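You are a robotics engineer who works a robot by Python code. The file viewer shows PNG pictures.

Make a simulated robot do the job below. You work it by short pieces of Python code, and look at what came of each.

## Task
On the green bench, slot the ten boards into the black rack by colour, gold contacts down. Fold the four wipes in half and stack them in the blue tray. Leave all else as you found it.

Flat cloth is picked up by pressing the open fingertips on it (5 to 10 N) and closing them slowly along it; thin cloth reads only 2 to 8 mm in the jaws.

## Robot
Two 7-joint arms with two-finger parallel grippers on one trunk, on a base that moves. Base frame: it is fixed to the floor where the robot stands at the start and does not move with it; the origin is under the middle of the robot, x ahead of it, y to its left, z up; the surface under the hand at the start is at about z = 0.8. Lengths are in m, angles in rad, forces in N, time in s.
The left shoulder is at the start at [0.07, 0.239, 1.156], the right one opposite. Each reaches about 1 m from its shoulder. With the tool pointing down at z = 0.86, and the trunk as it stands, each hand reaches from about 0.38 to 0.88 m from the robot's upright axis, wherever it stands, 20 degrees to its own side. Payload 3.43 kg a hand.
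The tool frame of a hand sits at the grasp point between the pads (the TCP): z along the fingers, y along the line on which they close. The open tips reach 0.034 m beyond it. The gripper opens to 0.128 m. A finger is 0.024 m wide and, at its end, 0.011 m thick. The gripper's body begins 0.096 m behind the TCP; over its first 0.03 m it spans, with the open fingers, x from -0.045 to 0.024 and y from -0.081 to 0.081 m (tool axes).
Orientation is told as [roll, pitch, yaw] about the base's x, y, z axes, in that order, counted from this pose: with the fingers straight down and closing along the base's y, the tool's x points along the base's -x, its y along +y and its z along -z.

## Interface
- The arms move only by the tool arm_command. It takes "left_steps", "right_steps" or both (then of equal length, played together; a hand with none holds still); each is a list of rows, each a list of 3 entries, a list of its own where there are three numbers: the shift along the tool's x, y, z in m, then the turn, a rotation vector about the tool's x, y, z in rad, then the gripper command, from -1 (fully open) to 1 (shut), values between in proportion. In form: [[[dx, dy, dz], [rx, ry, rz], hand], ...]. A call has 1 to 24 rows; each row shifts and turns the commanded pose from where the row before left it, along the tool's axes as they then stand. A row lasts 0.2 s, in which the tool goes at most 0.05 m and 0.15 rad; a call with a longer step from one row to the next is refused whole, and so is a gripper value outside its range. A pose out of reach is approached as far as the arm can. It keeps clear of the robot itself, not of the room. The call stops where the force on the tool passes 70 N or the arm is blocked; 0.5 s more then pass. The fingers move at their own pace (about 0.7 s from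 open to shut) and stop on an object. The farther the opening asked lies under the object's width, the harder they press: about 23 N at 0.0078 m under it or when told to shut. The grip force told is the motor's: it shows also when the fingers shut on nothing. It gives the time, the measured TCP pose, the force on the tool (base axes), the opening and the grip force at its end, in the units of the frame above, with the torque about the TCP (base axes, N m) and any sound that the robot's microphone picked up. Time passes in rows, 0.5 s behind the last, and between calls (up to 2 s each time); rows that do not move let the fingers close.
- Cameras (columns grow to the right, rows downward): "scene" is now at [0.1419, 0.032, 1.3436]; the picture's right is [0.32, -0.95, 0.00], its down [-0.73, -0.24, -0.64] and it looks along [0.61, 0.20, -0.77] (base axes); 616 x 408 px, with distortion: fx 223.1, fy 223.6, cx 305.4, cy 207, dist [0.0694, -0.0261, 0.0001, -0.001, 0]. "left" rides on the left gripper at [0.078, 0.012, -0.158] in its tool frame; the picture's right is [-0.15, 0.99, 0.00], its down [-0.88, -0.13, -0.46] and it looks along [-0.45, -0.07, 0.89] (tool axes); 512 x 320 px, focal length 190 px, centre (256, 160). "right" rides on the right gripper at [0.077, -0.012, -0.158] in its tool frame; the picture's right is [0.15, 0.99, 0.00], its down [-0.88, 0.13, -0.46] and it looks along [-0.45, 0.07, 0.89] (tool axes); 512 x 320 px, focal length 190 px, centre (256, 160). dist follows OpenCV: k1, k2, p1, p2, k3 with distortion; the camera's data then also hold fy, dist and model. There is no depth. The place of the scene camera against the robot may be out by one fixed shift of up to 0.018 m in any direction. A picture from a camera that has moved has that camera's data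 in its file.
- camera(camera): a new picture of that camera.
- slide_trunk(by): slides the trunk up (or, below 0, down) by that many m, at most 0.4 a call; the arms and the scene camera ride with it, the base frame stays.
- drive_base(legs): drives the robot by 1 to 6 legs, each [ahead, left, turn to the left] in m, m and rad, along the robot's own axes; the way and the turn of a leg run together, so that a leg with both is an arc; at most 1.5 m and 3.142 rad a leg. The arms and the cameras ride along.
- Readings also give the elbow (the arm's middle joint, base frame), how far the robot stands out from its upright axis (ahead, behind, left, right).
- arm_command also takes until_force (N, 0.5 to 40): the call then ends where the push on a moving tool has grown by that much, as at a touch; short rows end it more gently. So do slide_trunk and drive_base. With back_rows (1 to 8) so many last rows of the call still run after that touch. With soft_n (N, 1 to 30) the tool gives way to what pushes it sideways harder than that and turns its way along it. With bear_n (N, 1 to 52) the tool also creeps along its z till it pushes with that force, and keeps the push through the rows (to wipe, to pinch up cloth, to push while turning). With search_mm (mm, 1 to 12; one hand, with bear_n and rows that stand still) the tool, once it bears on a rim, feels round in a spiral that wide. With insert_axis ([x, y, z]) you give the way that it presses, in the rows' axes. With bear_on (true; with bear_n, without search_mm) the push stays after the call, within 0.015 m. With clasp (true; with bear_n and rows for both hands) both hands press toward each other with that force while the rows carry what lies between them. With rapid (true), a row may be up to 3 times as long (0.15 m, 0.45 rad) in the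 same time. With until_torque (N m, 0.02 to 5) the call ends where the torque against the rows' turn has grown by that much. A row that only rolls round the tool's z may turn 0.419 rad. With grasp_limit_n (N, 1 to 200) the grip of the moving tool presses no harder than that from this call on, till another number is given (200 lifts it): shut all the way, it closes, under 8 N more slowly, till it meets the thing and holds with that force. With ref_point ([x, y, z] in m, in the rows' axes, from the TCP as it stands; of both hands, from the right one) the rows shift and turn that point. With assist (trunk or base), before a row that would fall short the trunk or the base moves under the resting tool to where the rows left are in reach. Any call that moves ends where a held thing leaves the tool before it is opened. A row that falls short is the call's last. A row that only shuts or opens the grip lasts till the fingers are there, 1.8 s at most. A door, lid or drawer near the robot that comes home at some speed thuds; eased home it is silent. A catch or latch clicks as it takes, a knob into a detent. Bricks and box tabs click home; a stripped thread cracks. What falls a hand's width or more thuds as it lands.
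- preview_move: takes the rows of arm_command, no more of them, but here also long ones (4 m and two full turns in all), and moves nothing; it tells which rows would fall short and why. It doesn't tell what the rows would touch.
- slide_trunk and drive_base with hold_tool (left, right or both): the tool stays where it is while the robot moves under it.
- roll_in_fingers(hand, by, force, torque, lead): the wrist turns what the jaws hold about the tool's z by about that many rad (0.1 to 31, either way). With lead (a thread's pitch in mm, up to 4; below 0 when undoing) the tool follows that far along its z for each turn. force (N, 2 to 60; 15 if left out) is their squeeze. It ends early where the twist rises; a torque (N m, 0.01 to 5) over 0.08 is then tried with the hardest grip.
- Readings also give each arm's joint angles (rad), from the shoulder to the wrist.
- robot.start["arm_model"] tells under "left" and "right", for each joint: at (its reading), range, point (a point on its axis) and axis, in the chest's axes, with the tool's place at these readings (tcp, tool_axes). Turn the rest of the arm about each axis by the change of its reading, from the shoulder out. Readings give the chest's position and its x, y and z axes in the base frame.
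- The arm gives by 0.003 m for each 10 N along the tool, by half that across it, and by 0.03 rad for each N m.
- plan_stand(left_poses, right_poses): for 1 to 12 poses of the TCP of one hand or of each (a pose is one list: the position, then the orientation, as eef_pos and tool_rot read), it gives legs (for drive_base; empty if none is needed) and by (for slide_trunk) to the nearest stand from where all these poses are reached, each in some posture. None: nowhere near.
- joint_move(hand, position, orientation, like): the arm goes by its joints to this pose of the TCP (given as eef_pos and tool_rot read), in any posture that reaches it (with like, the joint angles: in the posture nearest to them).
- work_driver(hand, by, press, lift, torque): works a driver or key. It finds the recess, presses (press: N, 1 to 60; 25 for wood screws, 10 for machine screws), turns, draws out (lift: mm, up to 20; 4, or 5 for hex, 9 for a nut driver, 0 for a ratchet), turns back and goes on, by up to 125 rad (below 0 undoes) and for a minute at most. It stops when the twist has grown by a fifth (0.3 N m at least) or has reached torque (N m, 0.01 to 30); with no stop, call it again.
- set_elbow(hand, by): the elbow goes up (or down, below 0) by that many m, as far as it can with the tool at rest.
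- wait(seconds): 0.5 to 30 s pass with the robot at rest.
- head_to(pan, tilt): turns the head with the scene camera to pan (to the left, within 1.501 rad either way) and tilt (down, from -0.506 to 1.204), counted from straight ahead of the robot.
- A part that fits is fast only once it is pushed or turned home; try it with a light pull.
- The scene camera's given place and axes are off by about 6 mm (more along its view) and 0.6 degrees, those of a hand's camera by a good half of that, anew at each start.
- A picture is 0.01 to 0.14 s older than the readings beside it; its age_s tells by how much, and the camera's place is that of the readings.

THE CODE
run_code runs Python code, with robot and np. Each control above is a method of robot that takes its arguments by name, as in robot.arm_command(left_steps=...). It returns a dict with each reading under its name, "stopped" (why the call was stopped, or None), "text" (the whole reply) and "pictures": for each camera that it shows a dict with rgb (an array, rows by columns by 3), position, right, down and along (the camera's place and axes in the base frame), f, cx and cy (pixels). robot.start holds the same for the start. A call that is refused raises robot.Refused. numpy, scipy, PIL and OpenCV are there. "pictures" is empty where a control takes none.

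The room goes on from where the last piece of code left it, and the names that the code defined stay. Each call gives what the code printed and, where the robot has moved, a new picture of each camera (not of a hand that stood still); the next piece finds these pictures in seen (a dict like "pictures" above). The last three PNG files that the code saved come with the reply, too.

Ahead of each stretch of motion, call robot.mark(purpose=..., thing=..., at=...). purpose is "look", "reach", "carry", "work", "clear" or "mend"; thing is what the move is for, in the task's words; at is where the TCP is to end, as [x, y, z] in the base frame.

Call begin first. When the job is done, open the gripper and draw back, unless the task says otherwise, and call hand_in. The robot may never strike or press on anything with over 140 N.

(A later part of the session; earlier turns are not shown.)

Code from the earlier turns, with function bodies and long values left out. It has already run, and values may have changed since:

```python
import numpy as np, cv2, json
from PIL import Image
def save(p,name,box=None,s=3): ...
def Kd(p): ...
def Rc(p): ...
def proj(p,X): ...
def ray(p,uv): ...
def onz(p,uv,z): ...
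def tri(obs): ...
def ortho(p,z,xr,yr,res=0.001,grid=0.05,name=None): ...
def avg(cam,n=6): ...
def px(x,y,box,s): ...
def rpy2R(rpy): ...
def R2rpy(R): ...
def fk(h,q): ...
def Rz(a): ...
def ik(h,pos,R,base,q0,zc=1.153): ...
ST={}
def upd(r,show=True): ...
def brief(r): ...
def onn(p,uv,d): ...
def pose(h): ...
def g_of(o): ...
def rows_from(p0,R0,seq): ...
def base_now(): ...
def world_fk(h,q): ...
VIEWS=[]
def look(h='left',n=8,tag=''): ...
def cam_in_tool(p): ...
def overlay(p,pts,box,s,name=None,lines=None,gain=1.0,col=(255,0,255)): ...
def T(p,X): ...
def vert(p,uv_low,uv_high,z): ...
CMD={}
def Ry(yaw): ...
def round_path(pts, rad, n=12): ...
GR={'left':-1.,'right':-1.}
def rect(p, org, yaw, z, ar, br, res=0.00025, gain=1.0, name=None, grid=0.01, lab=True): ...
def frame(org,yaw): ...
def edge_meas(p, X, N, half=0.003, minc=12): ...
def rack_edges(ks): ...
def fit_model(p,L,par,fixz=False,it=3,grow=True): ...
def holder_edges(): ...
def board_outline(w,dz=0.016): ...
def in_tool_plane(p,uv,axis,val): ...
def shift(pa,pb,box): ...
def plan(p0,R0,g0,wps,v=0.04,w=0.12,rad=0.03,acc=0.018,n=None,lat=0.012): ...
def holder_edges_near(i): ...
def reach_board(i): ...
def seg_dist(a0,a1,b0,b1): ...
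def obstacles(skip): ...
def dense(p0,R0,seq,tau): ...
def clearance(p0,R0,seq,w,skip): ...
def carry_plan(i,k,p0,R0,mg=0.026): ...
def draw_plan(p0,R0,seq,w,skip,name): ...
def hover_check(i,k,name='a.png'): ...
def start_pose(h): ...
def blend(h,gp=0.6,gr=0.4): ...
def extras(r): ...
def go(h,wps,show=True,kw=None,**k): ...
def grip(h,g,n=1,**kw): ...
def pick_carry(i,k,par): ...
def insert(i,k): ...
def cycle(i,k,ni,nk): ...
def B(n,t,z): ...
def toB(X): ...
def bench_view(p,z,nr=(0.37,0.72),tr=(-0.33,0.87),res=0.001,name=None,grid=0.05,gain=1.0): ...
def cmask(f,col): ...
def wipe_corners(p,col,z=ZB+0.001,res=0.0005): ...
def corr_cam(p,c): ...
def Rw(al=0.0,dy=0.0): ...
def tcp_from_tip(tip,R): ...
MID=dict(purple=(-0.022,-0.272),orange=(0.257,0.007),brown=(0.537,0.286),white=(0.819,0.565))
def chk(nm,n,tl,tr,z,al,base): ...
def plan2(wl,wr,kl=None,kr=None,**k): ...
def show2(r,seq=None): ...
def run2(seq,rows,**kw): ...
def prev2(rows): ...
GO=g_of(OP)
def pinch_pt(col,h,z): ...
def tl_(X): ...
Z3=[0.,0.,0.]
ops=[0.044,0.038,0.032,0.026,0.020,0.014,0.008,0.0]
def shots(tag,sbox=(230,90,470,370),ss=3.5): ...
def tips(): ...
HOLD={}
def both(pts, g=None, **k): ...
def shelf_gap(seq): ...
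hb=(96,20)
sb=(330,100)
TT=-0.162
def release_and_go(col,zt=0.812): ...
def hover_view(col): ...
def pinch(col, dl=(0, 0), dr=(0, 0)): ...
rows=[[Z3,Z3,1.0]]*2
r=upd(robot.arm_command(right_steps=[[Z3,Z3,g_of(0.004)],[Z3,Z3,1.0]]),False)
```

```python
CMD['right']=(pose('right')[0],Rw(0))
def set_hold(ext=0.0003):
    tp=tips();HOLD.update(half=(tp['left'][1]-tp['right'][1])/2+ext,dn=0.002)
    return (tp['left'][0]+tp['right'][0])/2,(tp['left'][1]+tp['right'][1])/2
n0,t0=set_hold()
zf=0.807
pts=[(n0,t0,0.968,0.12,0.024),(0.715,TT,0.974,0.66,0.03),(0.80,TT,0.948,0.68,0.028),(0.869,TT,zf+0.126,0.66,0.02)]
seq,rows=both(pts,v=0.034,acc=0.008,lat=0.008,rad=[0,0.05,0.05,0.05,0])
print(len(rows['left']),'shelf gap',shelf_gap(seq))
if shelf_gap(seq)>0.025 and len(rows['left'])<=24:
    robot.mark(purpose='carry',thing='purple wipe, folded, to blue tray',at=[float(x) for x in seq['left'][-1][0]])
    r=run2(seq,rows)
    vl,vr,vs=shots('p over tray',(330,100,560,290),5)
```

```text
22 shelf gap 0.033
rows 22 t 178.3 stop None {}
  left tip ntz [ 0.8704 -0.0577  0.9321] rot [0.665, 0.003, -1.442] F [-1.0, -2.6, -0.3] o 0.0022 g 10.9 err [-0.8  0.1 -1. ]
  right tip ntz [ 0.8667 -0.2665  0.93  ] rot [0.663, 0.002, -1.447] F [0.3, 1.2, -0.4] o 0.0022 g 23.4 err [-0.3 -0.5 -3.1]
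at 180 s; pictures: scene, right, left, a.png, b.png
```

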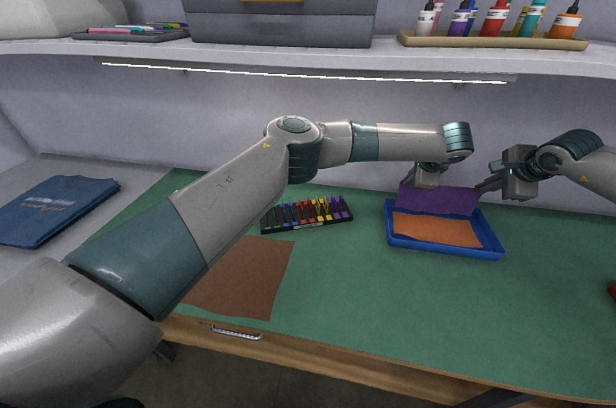

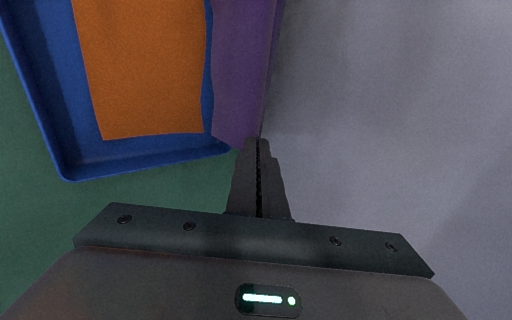

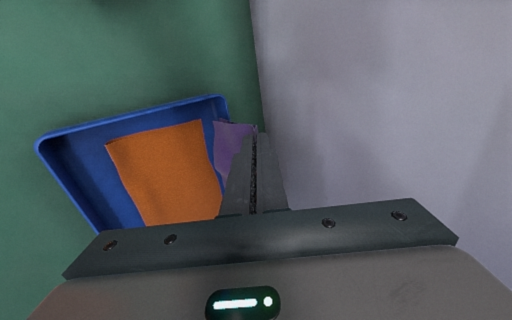

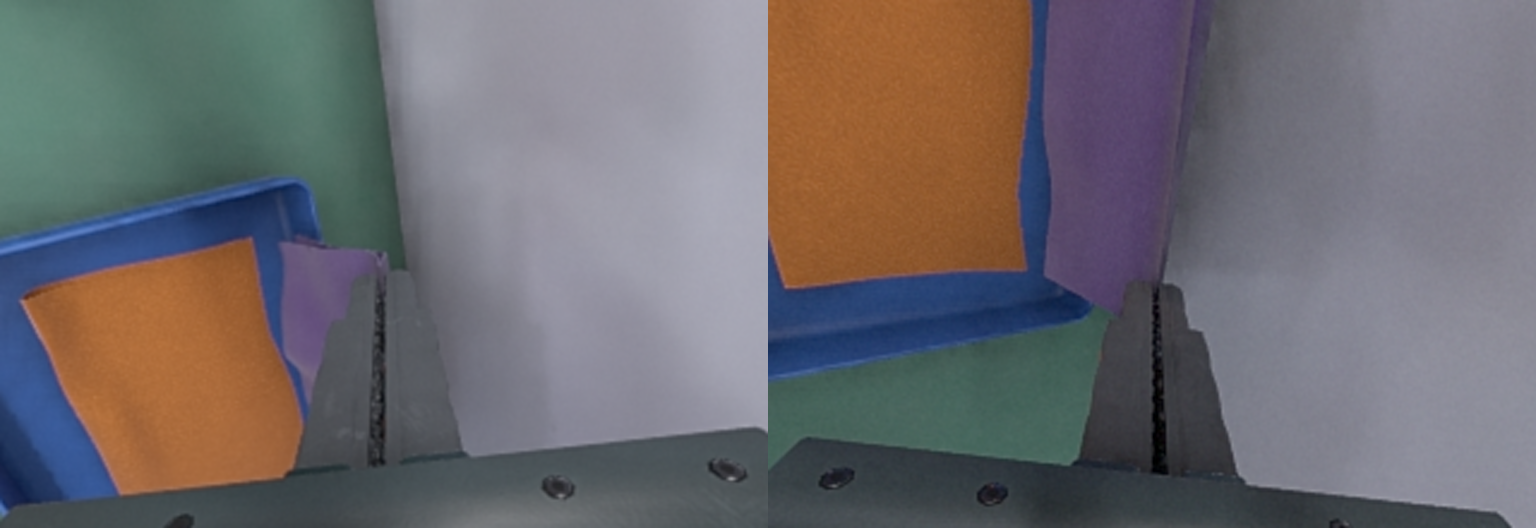

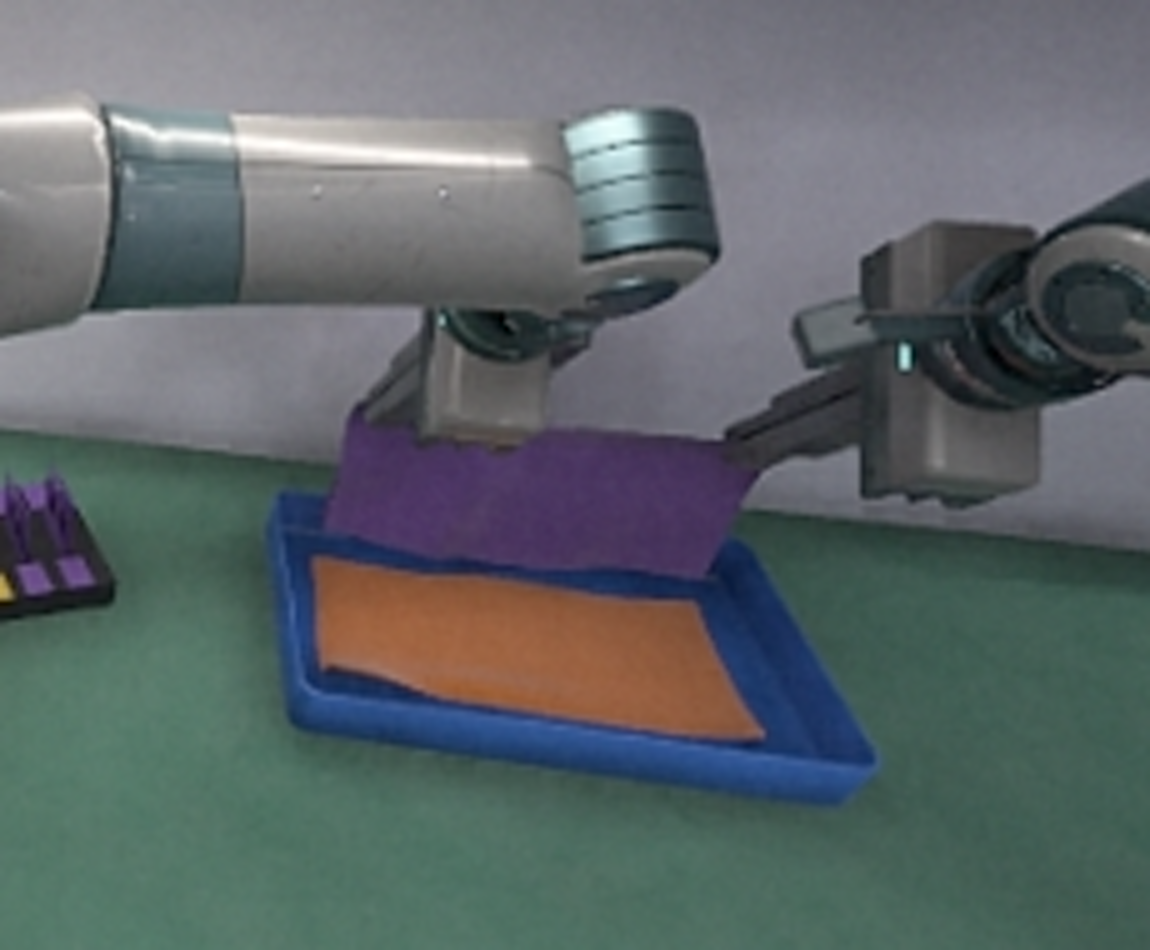

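```python
for nm,ob in [('fold left',[(vl,px(22,299,hb,2.4)),(vs,px(322,667,sb,5))]),('fold right',[(vr,px(787-768,288,hb,2.4)),(vs,px(765,737,sb,5))]),('free left',[(vl,px(251,238,hb,2.4)),(vs,px(311,556,sb,5))]),('free right',[(vr,px(1026-768,269,hb,2.4)),(vs,px(697,601,sb,5))]),('purple left',[(vl,px(282,243,hb,2.4)),(vs,px(324,533,sb,5))]),('purple right',[(vr,px(1046-768,272,hb,2.4)),(vs,px(710,578,sb,5))])]:
    X_,res=tri(ob);print(nm,toB(X_),res)
ph=[v for v in VIEWS if v['tag']=='purple hover b']
print('fold left',toB(tri([(vl,px(22,299,hb,2.4)),(ph[0],px(455,238,(400,80),7))])[0]),'fold right',toB(tri([(vr,px(787-768,288,hb,2.4)),(ph[1],px(107,876,(390,20),5))])[0]),'free right',toB(tri([(vr,px(1026-768,269,hb,2.4)),(ph[1],px(508,926,(390,20),5))])[0]))
_=overlay(vl,None,(90,105,270,230),8,'a.png',gain=1.3)
```

```text
fold left [[ 0.7409 -0.0349  0.8174]] [array([-0.75, -2.18]), array([0.86, 0.07])]
fold right [[ 0.7383 -0.2892  0.8113]] [array([ 0.6 , -2.42]), array([1.25, 0.19])]
free left [[ 0.8625 -0.0414  0.8066]] [array([-0.17, -0.97]), array([0.43, 0.05])]
free right [[ 0.8628 -0.2942  0.8059]] [array([ 0.65, -1.43]), array([0.88, 0.25])]
purple left [[ 0.8775 -0.0484  0.8173]] [array([-0.08, -0.42]), array([0.19, 0.01])]
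purple right [[ 0.8665 -0.2922  0.8251]] [array([-0.02,  0.05]), array([-0.03, -0.01])]
fold left [[ 0.7408 -0.0371  0.8241]] fold right [[ 0.7372 -0.292   0.8118]] free right [[ 0.8624 -0.2969  0.8046]]
at 180 s; pictures: a.png
```

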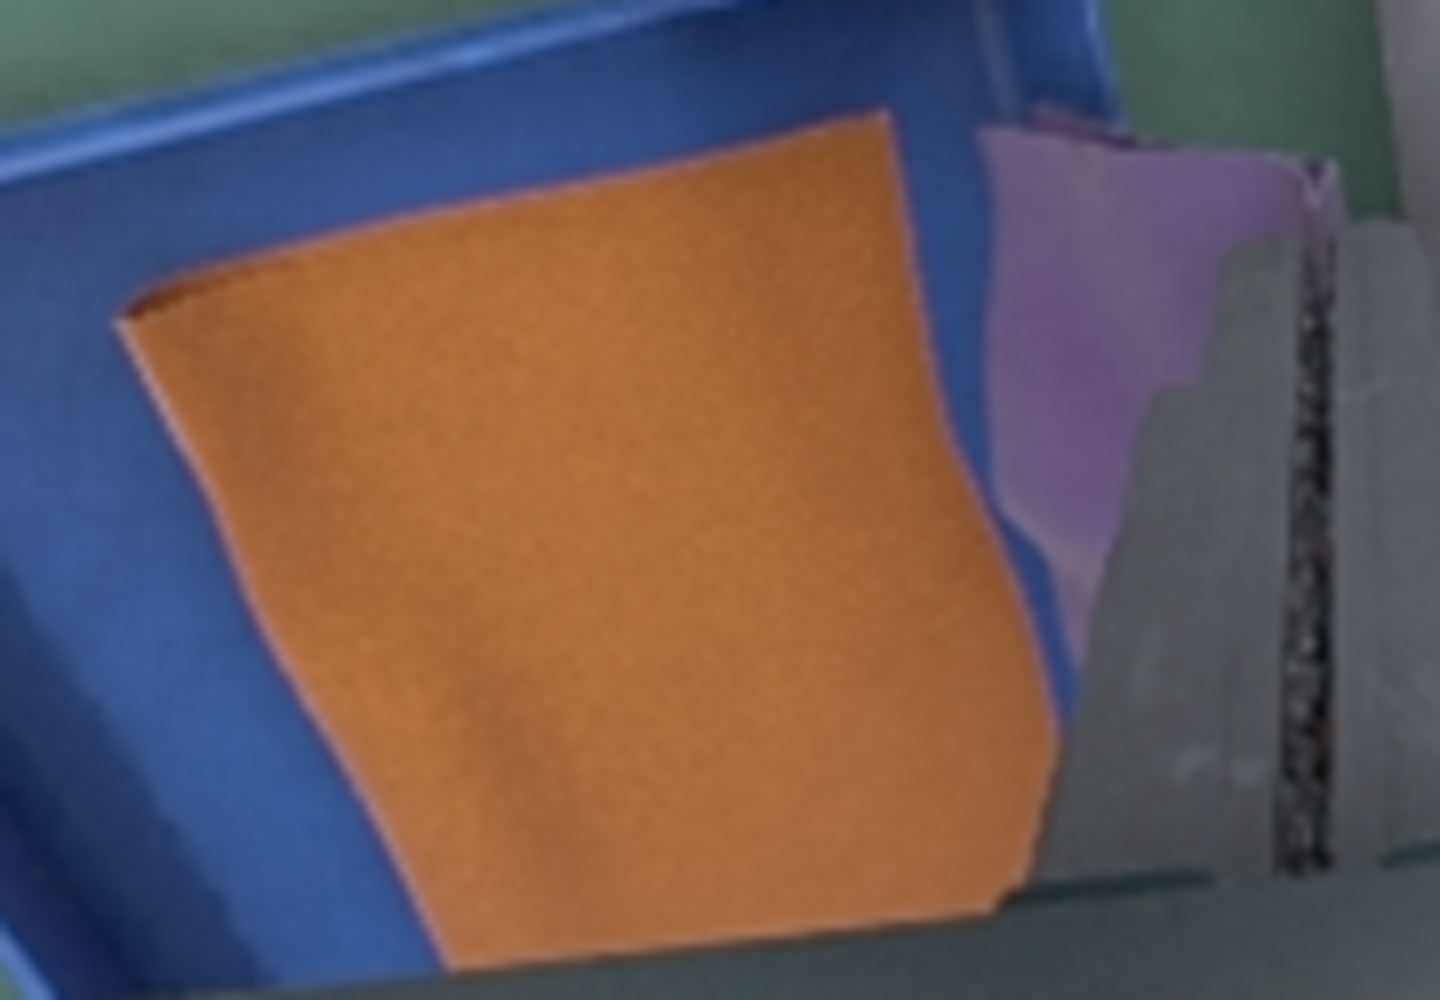

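```python
def lay(col,zf,zend):
    for h in('left','right'): blend(h,0.8,0.3)
    tp=tips();HOLD.update(half=(tp['left'][1]-tp['right'][1])/2-0.0002,dn=0.001)
    pts=[(0.870,TT,zf+0.111,0.66),(0.852,TT,zf+0.103,0.64),(0.824,TT,zf+0.086,0.60),(0.788,TT,zf+0.057,0.56),(0.763,TT,zend+0.015,0.52),(0.754,TT,zend,0.50)]
    seq,rows=both(pts,v=0.014,acc=0.006,lat=0.006,rad=0.01)
    robot.mark(purpose='carry',thing='lay %s wipe on the stack in blue tray'%col,at=[float(x) for x in seq['left'][-1][0]])
    r=run2(seq,rows)
    vl,vr,vs=shots(col+' laid',(330,130,560,290),5)
    tray_view(vl,vr,zf+0.003);return vl,vr,vs
def tray_view(vl,vr,z):
    a=bench_view(vl,z,(0.66,0.95),(-0.37,0.03),0.0006,grid=0.02,gain=1.4)[0];b=bench_view(vr,z,(0.66,0.95),(-0.37,0.03),0.0006,grid=0.02,gain=1.4)[0]
    Image.fromarray(np.hstack([a,b])).save('c.png')
vl,vr,vs=lay('purple',0.805,0.819)
```

```text
rows 14 t 183.1 stop None {}
  left tip ntz [ 0.7555 -0.058   0.8186] rot [0.499, -0.002, -1.443] F [-0.3, -1.3, 0.3] o 0.0022 g 10.5 err [ 0.6 -0.1 -0.3]
  right tip ntz [ 0.753  -0.2664  0.8189] rot [0.504, -0.003, -1.445] F [0.9, 0.5, -0.2] o 0.0022 g 23.2 err [-0.2 -0.1 -0.1]
at 183 s; pictures: scene, right, left, a.png, b.png, c.png
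```

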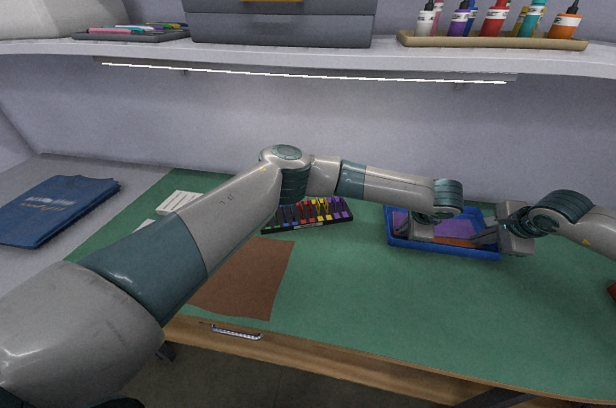

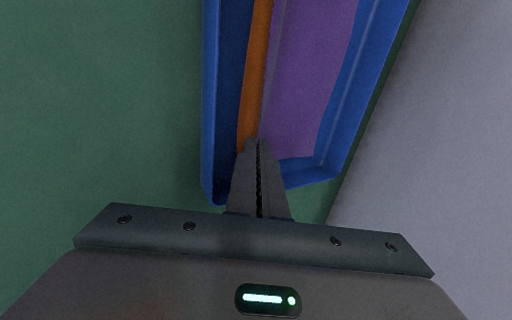

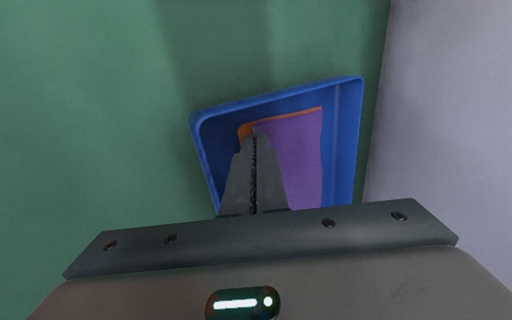

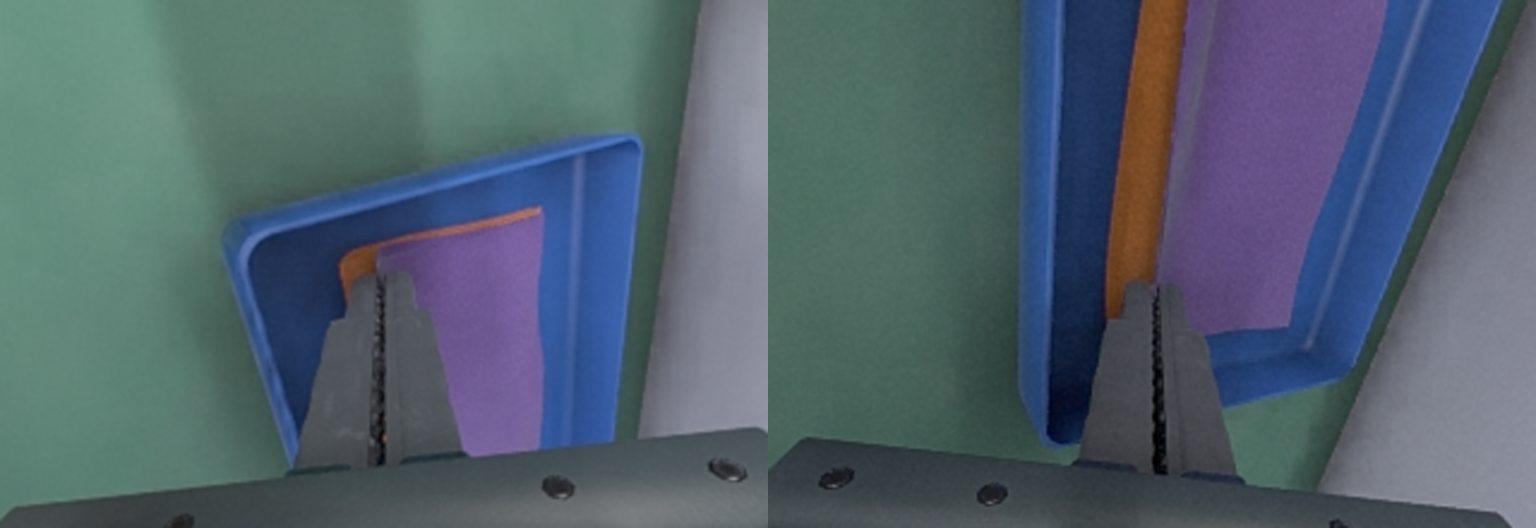

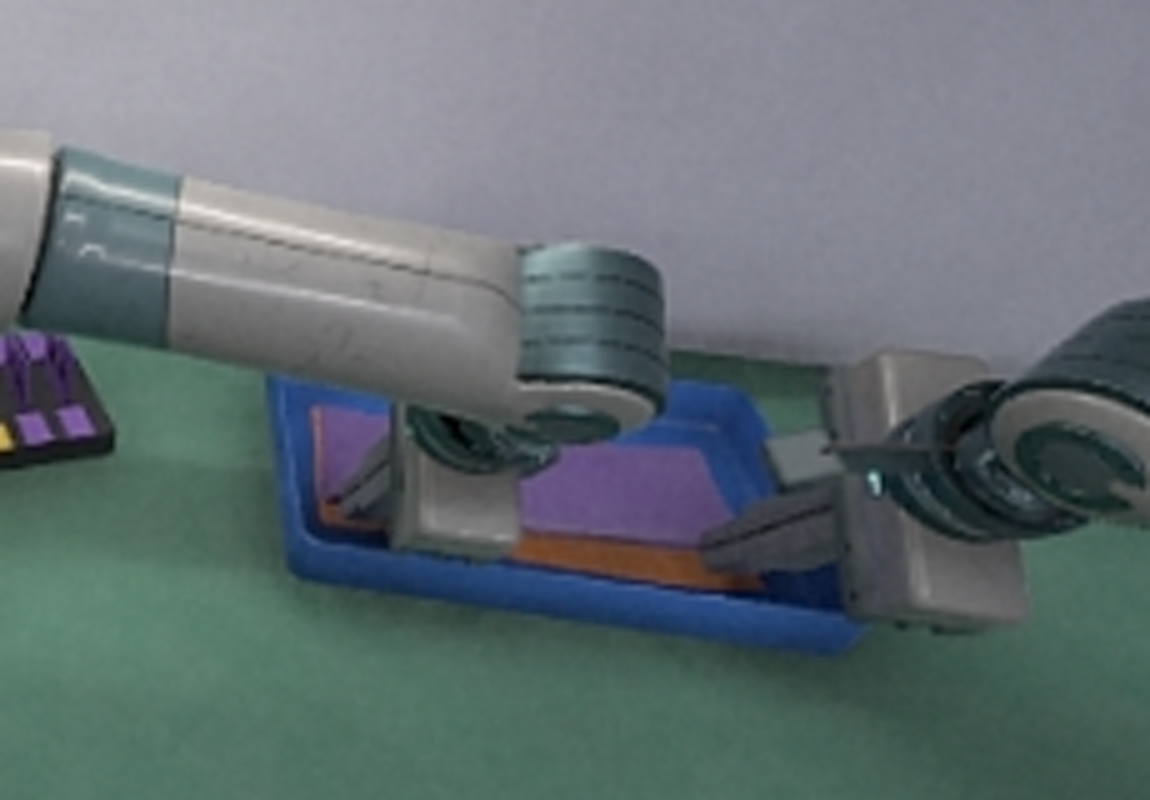

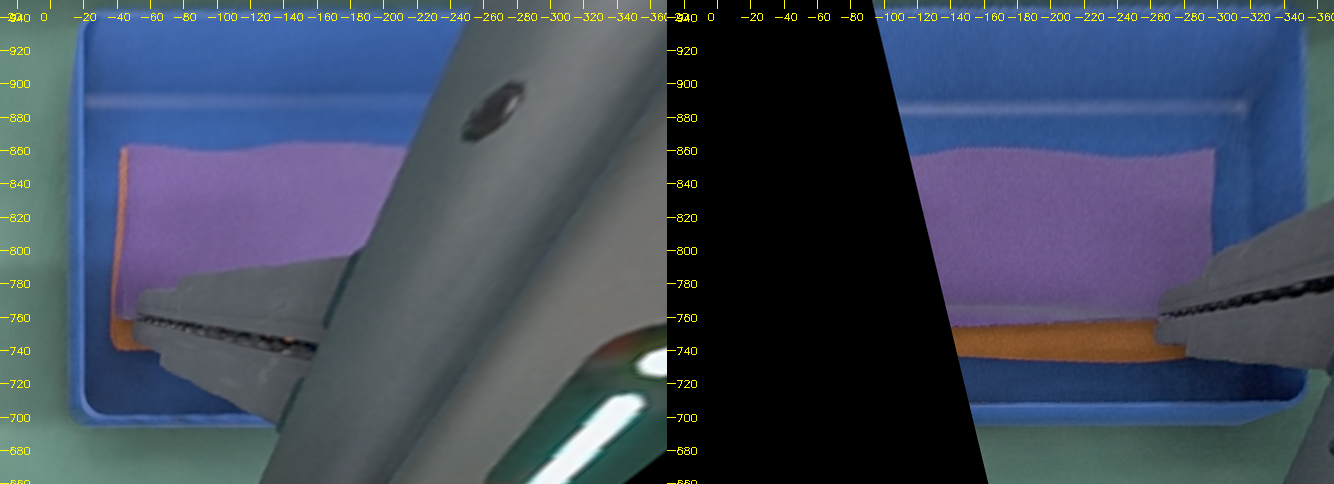

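```python
G14=g_of(0.014)
def release():
    robot.mark(purpose='clear',thing='wipe in blue tray',at=[float(x) for x in pose('left')[0]-pose('left')[1][:,2]*0.06])
    r=upd(robot.arm_command(left_steps=[[Z3,Z3,G14]],right_steps=[[Z3,Z3,G14]]),False);GR.update(left=G14,right=G14);blend('left');blend('right');show2(r)
    return min(r['left_opening'],r['right_opening'])>0.01
def out_wps(h):
    p,R=start_pose(h);z0=tips()[h][2]
    p1=p+B(-0.014,0,0.010)
    return [(p1,R,G14,0.009),(p1+B(-0.016,0,0.888-z0-0.010),R,G14,0.022)]
def to_wipe(col,zt=0.811):
    W={};tp=tips()
    for h in('left','right'):
        t=tp[h][1];tg=pinch_pt(col,h,zt);tt=toB(tg)[0][1]
        W[h]=out_wps(h)+[(tcp_from_tip(B(0.60,t+0.3*(tt-t),0.89),Rw(0.25)),Rw(0.25),0.5),(tg+[0,0,0.035],Rw(0),GO),(tg,Rw(0),GO,0.016)]
    seq,rows=plan2(W['left'],W['right'],v=0.048,rad=[0,0.008,0.02,0.06,0.025,0],acc=0.016)
    robot.mark(purpose='reach',thing=col+' wipe',at=[float(x) for x in pinch_pt(col,'left',0.801)])
    return seq,rows
MID['brown']=(0.537,0.285);NM={'left':0.541,'right':0.533}
seq,rows=to_wipe('brown');print(len(rows['left']));
pv=robot.preview_move(left_steps=rows['left'][:24],right_steps=rows['right'][:24])['text'];print(pv)
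if 'every row' in pv and release():
    seq,rows=to_wipe('brown');r=run2(seq,rows)
    vl,vr,vs=hover_view('brown')
    _=overlay(vs,None,(370,185,520,275),8,'b.png',gain=1.2)
```

```text
22
every row is in reach
t 183.6 stop None {'left_mean force': [-0.56, -0.79, 0.33], 'right_mean force': [0.53, 0.0, -0.44]}
  left tip ntz [ 0.7554 -0.0583  0.8182] rot [0.499, -0.002, -1.443] F [-0.6, -0.3, 0.5] o 0.014 g 0.0 
  right tip ntz [ 0.7536 -0.2666  0.8184] rot [0.503, -0.003, -1.445] F [0.3, -0.3, -0.7] o 0.014 g 0.1 
rows 22 t 189.4 stop None {}
  left tip ntz [0.5412 0.5142 0.81  ] rot [0.0, -0.002, -1.445] F [0.0, 0.4, 0.7] o 0.05 g 0.1 err [ 0.3 -0.7 -1. ]
  right tip ntz [0.5331 0.3068 0.8102] rot [-0.002, -0.002, -1.443] F [0.1, -0.7, -0.6] o 0.0493 g 0.1 err [ 0.1 -0.1 -0.8]
at 189 s; pictures: scene, right, left, a.png, b.png
```

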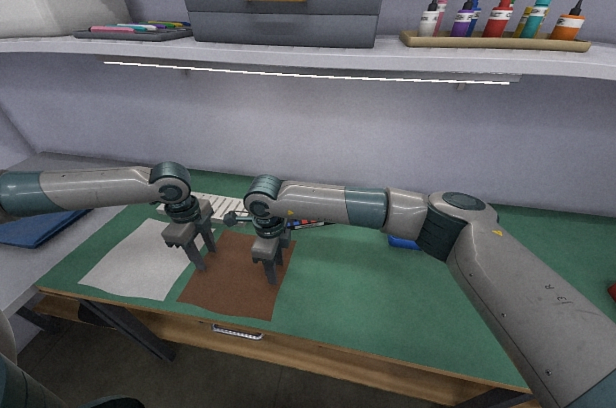

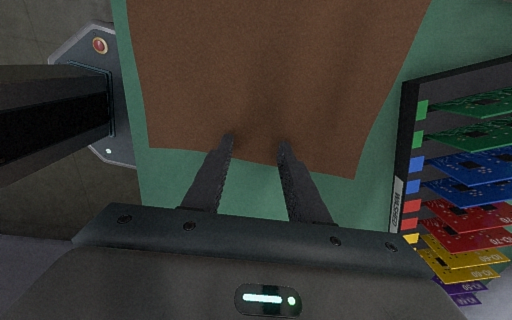

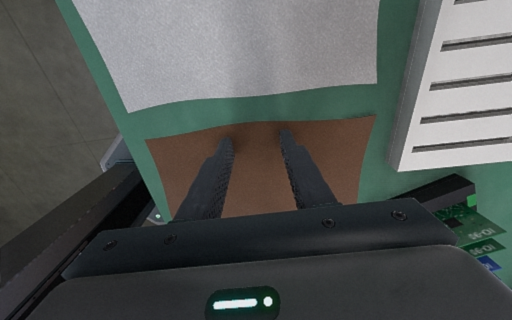

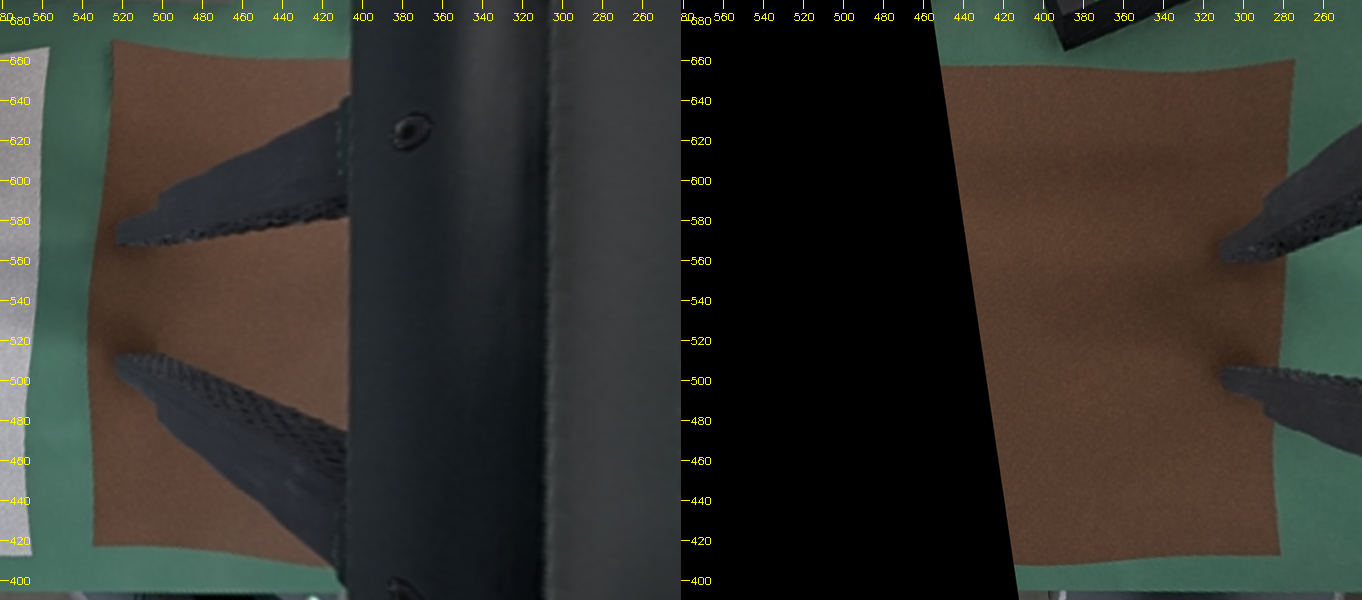

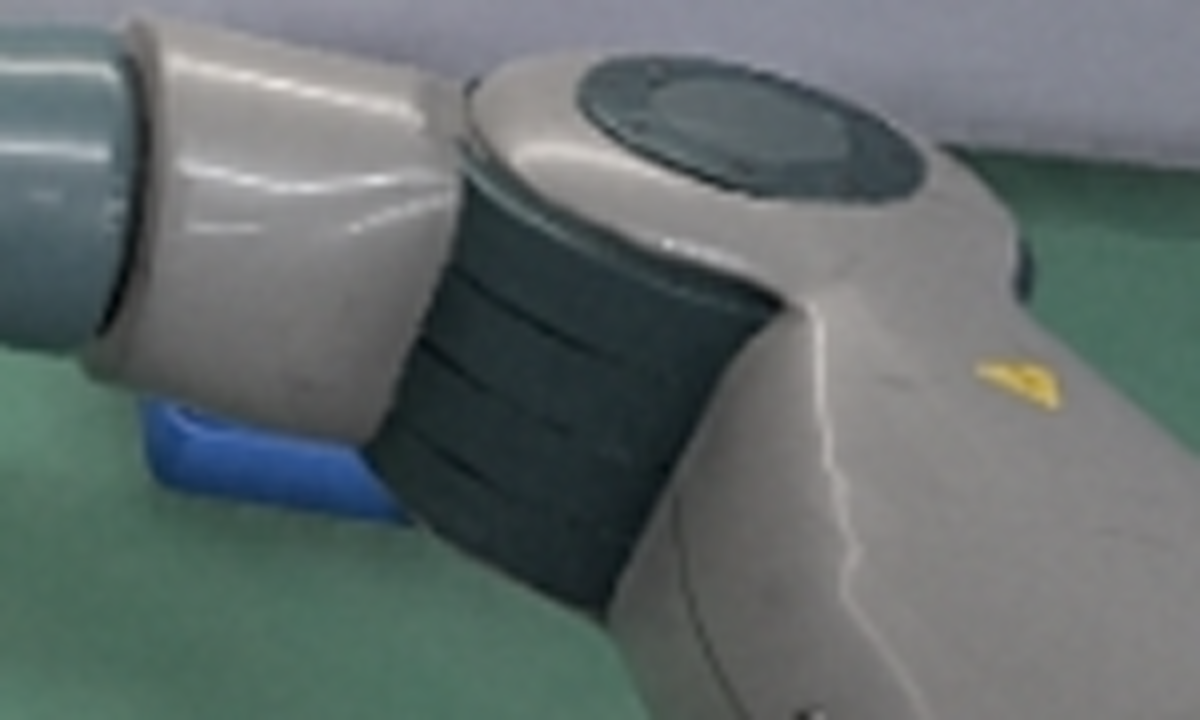

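```python
ops=[0.043,0.036,0.029,0.022,0.015,0.0]
pinch('brown',dl=(0.001,0.0005))
vl,vr,vs=shots('b pinched',(150,190,340,340),5)
```

```text
t 190.6 stop None {'left_mean force': [-0.1, 0.82, 8.14], 'right_mean force': [0.25, -0.4, 8.96]}
  left tip ntz [0.5423 0.5145 0.8013] rot [0.0, -0.002, -1.445] F [-0.9, 0.5, 10.1] o 0.05 g 0.3 
  right tip ntz [0.5335 0.3072 0.8012] rot [0.0, -0.002, -1.443] F [-0.1, -0.5, 8.2] o 0.0493 g 0.0 
t 191.9 stop stopped in row 2 (right hand): the held thing left the tool; the commanded pose is now the measured one {'left_mean force': [-0.51, 0.03, 6.69], 'right_mean force': [-0.43, -0.68, 7.67]}
  left tip ntz [0.5428 0.5146 0.8015] rot [0.0, -0.002, -1.445] F [0.0, -1.0, 2.1] o 0.0353 g 0.6 
  right tip ntz [0.534  0.3074 0.8014] rot [-0.002, -0.005, -1.443] F [0.1, -1.4, 1.1] o 0.0346 g 0.4
at 192 s; pictures: scene, right, left, a.png, b.png
```

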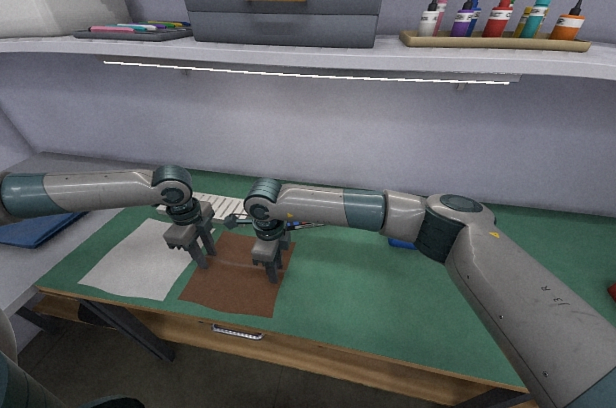

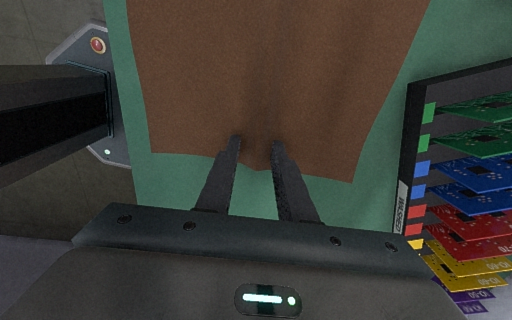

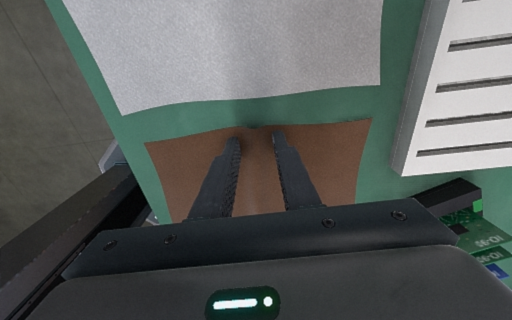

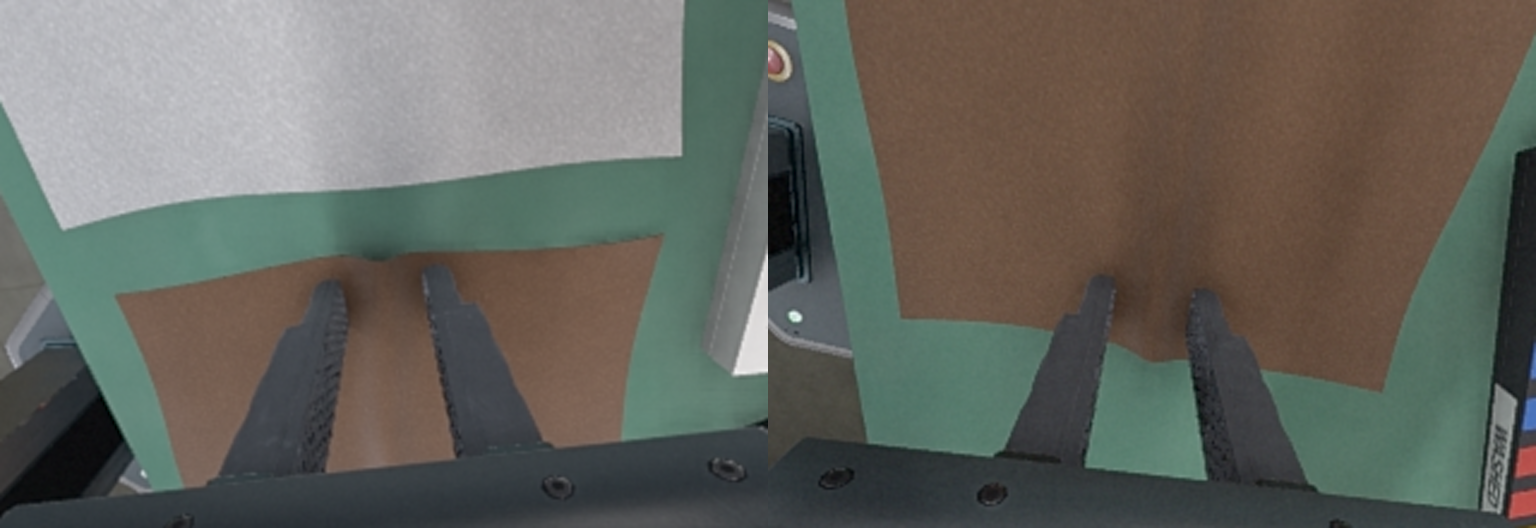

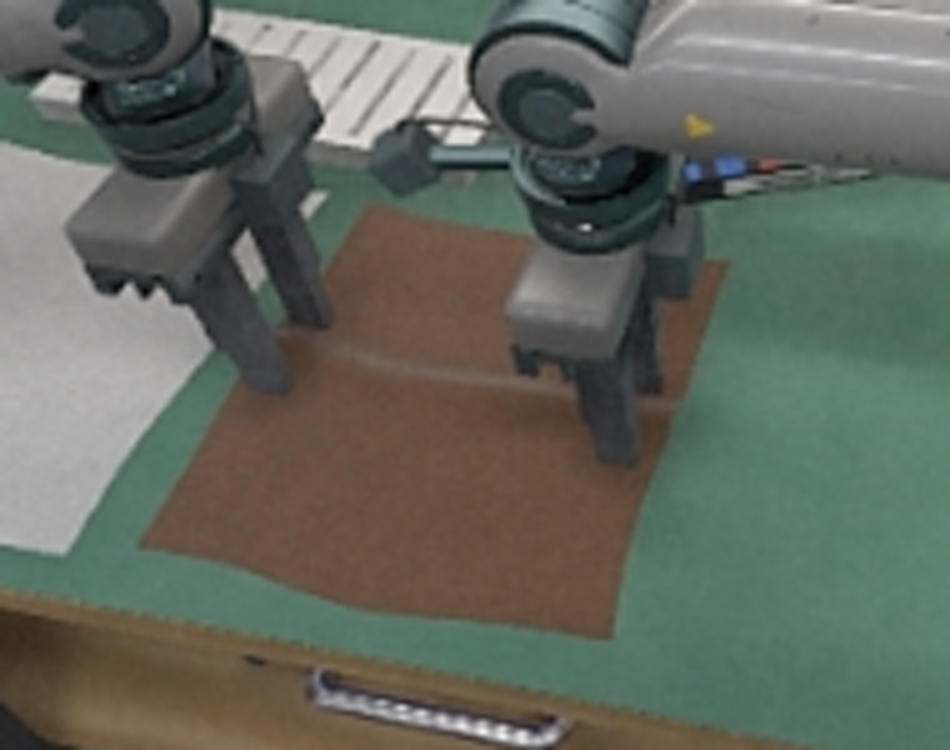

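```python
g36=g_of(0.036)
rows=[[Z3,Z3,g36]]*3+[[Z3,Z3,g_of(o)] for o in(0.029,0.022,0.015,0.0)]
r=upd(robot.arm_command(left_steps=rows,right_steps=rows,bear_n=7),False);show2(r)
vl,vr,vs=shots('b pinched',(150,190,340,340),5)
```

```text
t 199.1 stop None {'left_mean force': [-0.23, -0.86, 6.75], 'right_mean force': [0.12, -0.74, 6.83]}
  left tip ntz [0.5426 0.5145 0.8013] rot [0.002, 0.0, -1.445] F [-0.2, -1.1, 7.9] o 0.0022 g 23.4 
  right tip ntz [0.5336 0.3073 0.8012] rot [-0.002, -0.003, -1.442] F [0.2, -0.8, 6.0] o 0.0061 g 2.4
at 199 s; pictures: scene, right, left, a.png, b.png
```

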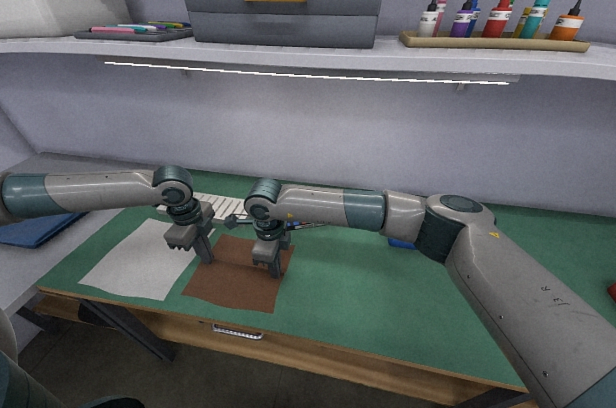

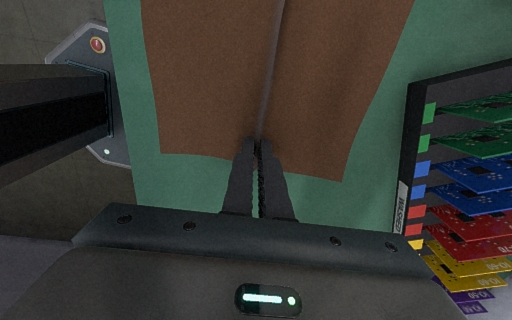

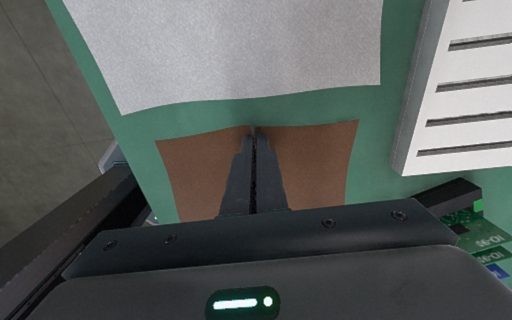

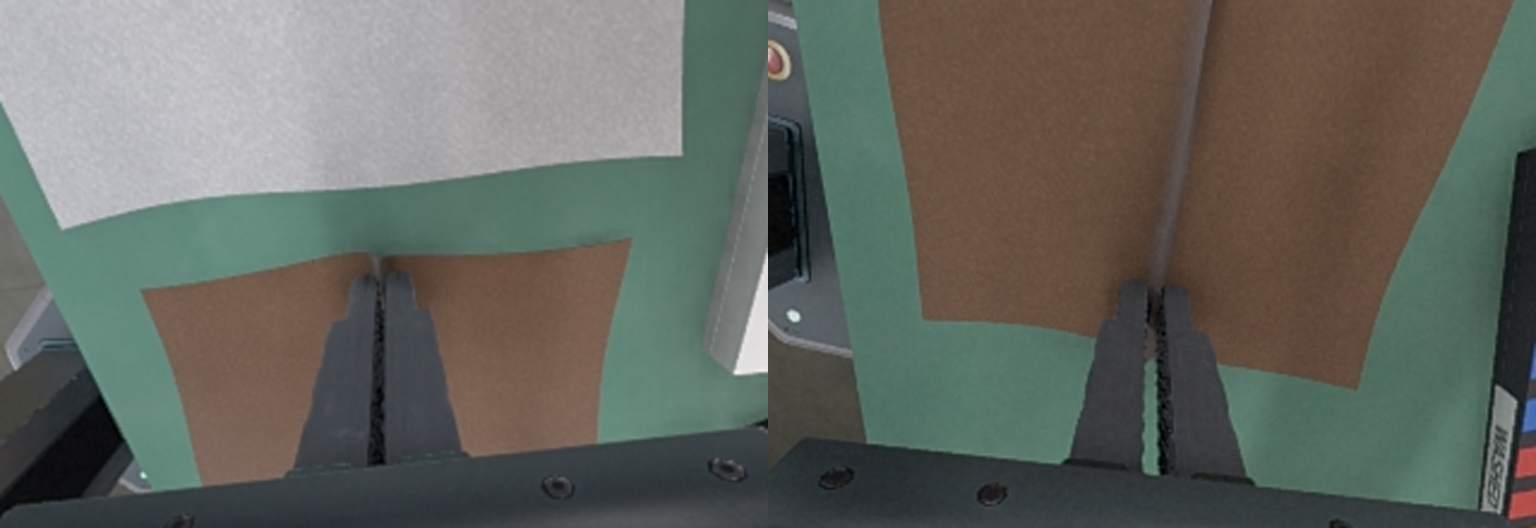

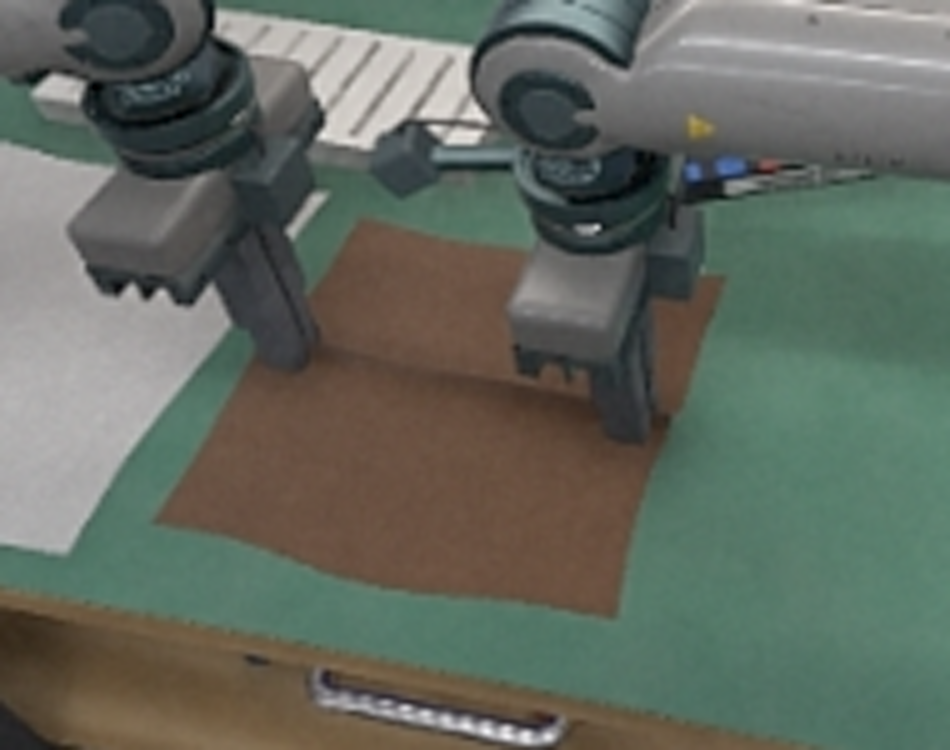

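```python
robot.mark(purpose='mend',thing='right grip on brown wipe',at=ST['right_eef_pos'])
r=upd(robot.arm_command(right_steps=[[Z3,Z3,g_of(0.003)],[Z3,Z3,1.0]]),False);show2(r)
GR.update(left=1.,right=1.)
for h in('left','right'): CMD[h]=(pose(h)[0]-[0,0,0.0003*max(ST[h+'_contact_force'][2],0)],Rw(0))
n0,t0=set_hold()
zf=0.809
pts=[(n0,t0,0.972,0.0,0.024),(0.575,-0.10,0.976,0.45,0.044),(0.715,TT,0.974,0.66,0.036),(0.80,TT,0.950,0.68,0.03),(0.869,TT,zf+0.126,0.66,0.022)]
seq,rows=both(pts,v=0.04,acc=0.009,lat=0.009,rad=[0,0.05,0.07,0.05,0.05,0])
print(len(rows['left']),'shelf gap',shelf_gap(seq))
print(np.array([toB(s[0]+s[1][:,2]*0.034)[0] for s in seq['left']]).round(3))
```

```text
t 200.3 stop None {'left_mean force': [-0.7, -1.3, 8.59], 'right_mean force': [0.21, -0.89, 0.33]}
  left tip ntz [0.5425 0.5145 0.8013] rot [0.0, 0.0, -1.445] F [-0.4, -1.2, 8.5] o 0.0022 g 23.0 
  right tip ntz [0.5333 0.3073 0.8014] rot [-0.004, -0.005, -1.442] F [0.3, -0.3, 0.9] o 0.0022 g 23.0 
32 shelf gap 0.032
[[ 0.542  0.514  0.807]
 [ 0.542  0.515  0.824]
 [ 0.542  0.515  0.848]
 [ 0.541  0.515  0.872]
 [ 0.541  0.515  0.896]
 [ 0.541  0.515  0.919]
 [ 0.54   0.512  0.943]
 [ 0.541  0.502  0.96 ]
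 [ 0.542  0.483  0.97 ]
 [ 0.544  0.454  0.972]
 [ 0.547  0.416  0.972]
 [ 0.55   0.373  0.972]
 [ 0.554  0.329  0.973]
 [ 0.557  0.285  0.973]
 [ 0.56   0.242  0.973]
 [ 0.563  0.198  0.974]
 [ 0.566  0.154  0.974]
 [ 0.569  0.111  0.975]
 [ 0.573  0.068  0.975]
 [ 0.582  0.034  0.976]
 [ 0.599  0.006  0.975]
 [ 0.624 -0.015  0.975]
 [ 0.656 -0.031  0.975]
 [ 0.69  -0.045  0.974]
 [ 0.722 -0.054  0.971]
 [ 0.751 -0.058  0.964]
 [ 0.779 -0.058  0.957]
 [ 0.804 -0.058  0.95 ]
 [ 0.825 -0.058  0.945]
 [ 0.846 -0.058  0.94 ]
 [ 0.863 -0.058  0.937]
 [ 0.871 -0.058  0.935]]
at 200 s; pictures: scene, right
```

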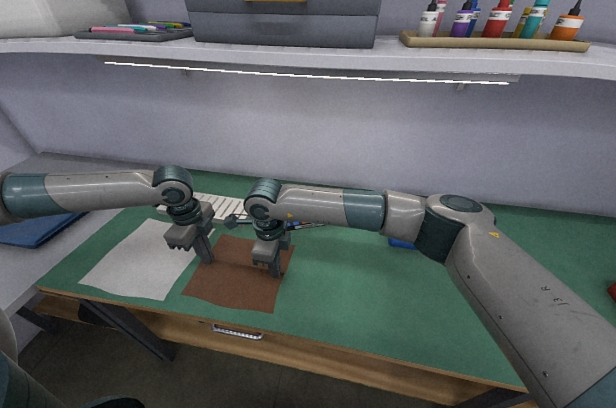

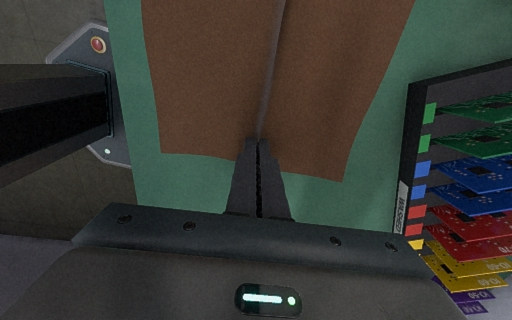

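```python
seq,rows=both([(n0,t0,0.962,0.0)],v=0.024,acc=0.009)
robot.mark(purpose='work',thing='fold brown wipe by lifting its middle',at=[float(x) for x in seq['left'][-1][0]])
r=run2(seq,rows)
ok=not r['stopped'] and all(0.0015<r[h+'_opening']<0.004 for h in('left','right'))
vs=look('scene',2);_=overlay(vs,None,(140,130,360,330),4,'c.png',gain=1.2)
if ok:
    pts=[(0.575,-0.10,0.976,0.45,0.045),(0.715,TT,0.974,0.66,0.037),(0.80,TT,0.950,0.68,0.03),(0.869,TT,zf+0.126,0.66,0.023)]
    seq,rows=both(pts,v=0.045,acc=0.011,lat=0.011,rad=[0,0.07,0.05,0.05,0])
    print(len(rows['left']),shelf_gap(seq))
    if len(rows['left'])<=24 and shelf_gap(seq)>0.025:
        robot.mark(purpose='carry',thing='brown wipe, folded, to blue tray',at=[float(x) for x in seq['left'][-1][0]])
        r=run2(seq,rows)
        vl,vr,vs=shots('b over tray',(330,100,560,290),5)
```

```text
rows 9 t 202.7 stop None {}
  left tip ntz [0.5399 0.5149 0.9619] rot [0.0, 0.0, -1.445] F [-0.3, -0.6, -0.2] o 0.0022 g 23.0 err [ 0.   0.1 -0.1]
  right tip ntz [0.5364 0.3071 0.9582] rot [-0.004, -0.005, -1.442] F [0.1, -0.1, -0.6] o 0.0022 g 23.4 err [ 0.6  0.3 -3.8]
24 0.032
rows 24 t 209.0 stop None {}
  left tip ntz [ 0.8691 -0.0584  0.9351] rot [0.658, 0.002, -1.443] F [-0.7, -2.0, 0.2] o 0.0022 g 23.4 err [-1.8 -0.6  0.1]
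  right tip ntz [ 0.8673 -0.2662  0.9327] rot [0.658, 0.002, -1.445] F [0.5, 0.2, -0.5] o 0.0022 g 23.4 err [ 0.4 -0.3 -2.3]
at 210 s; pictures: scene, right, left, c.png, a.png, b.png
```

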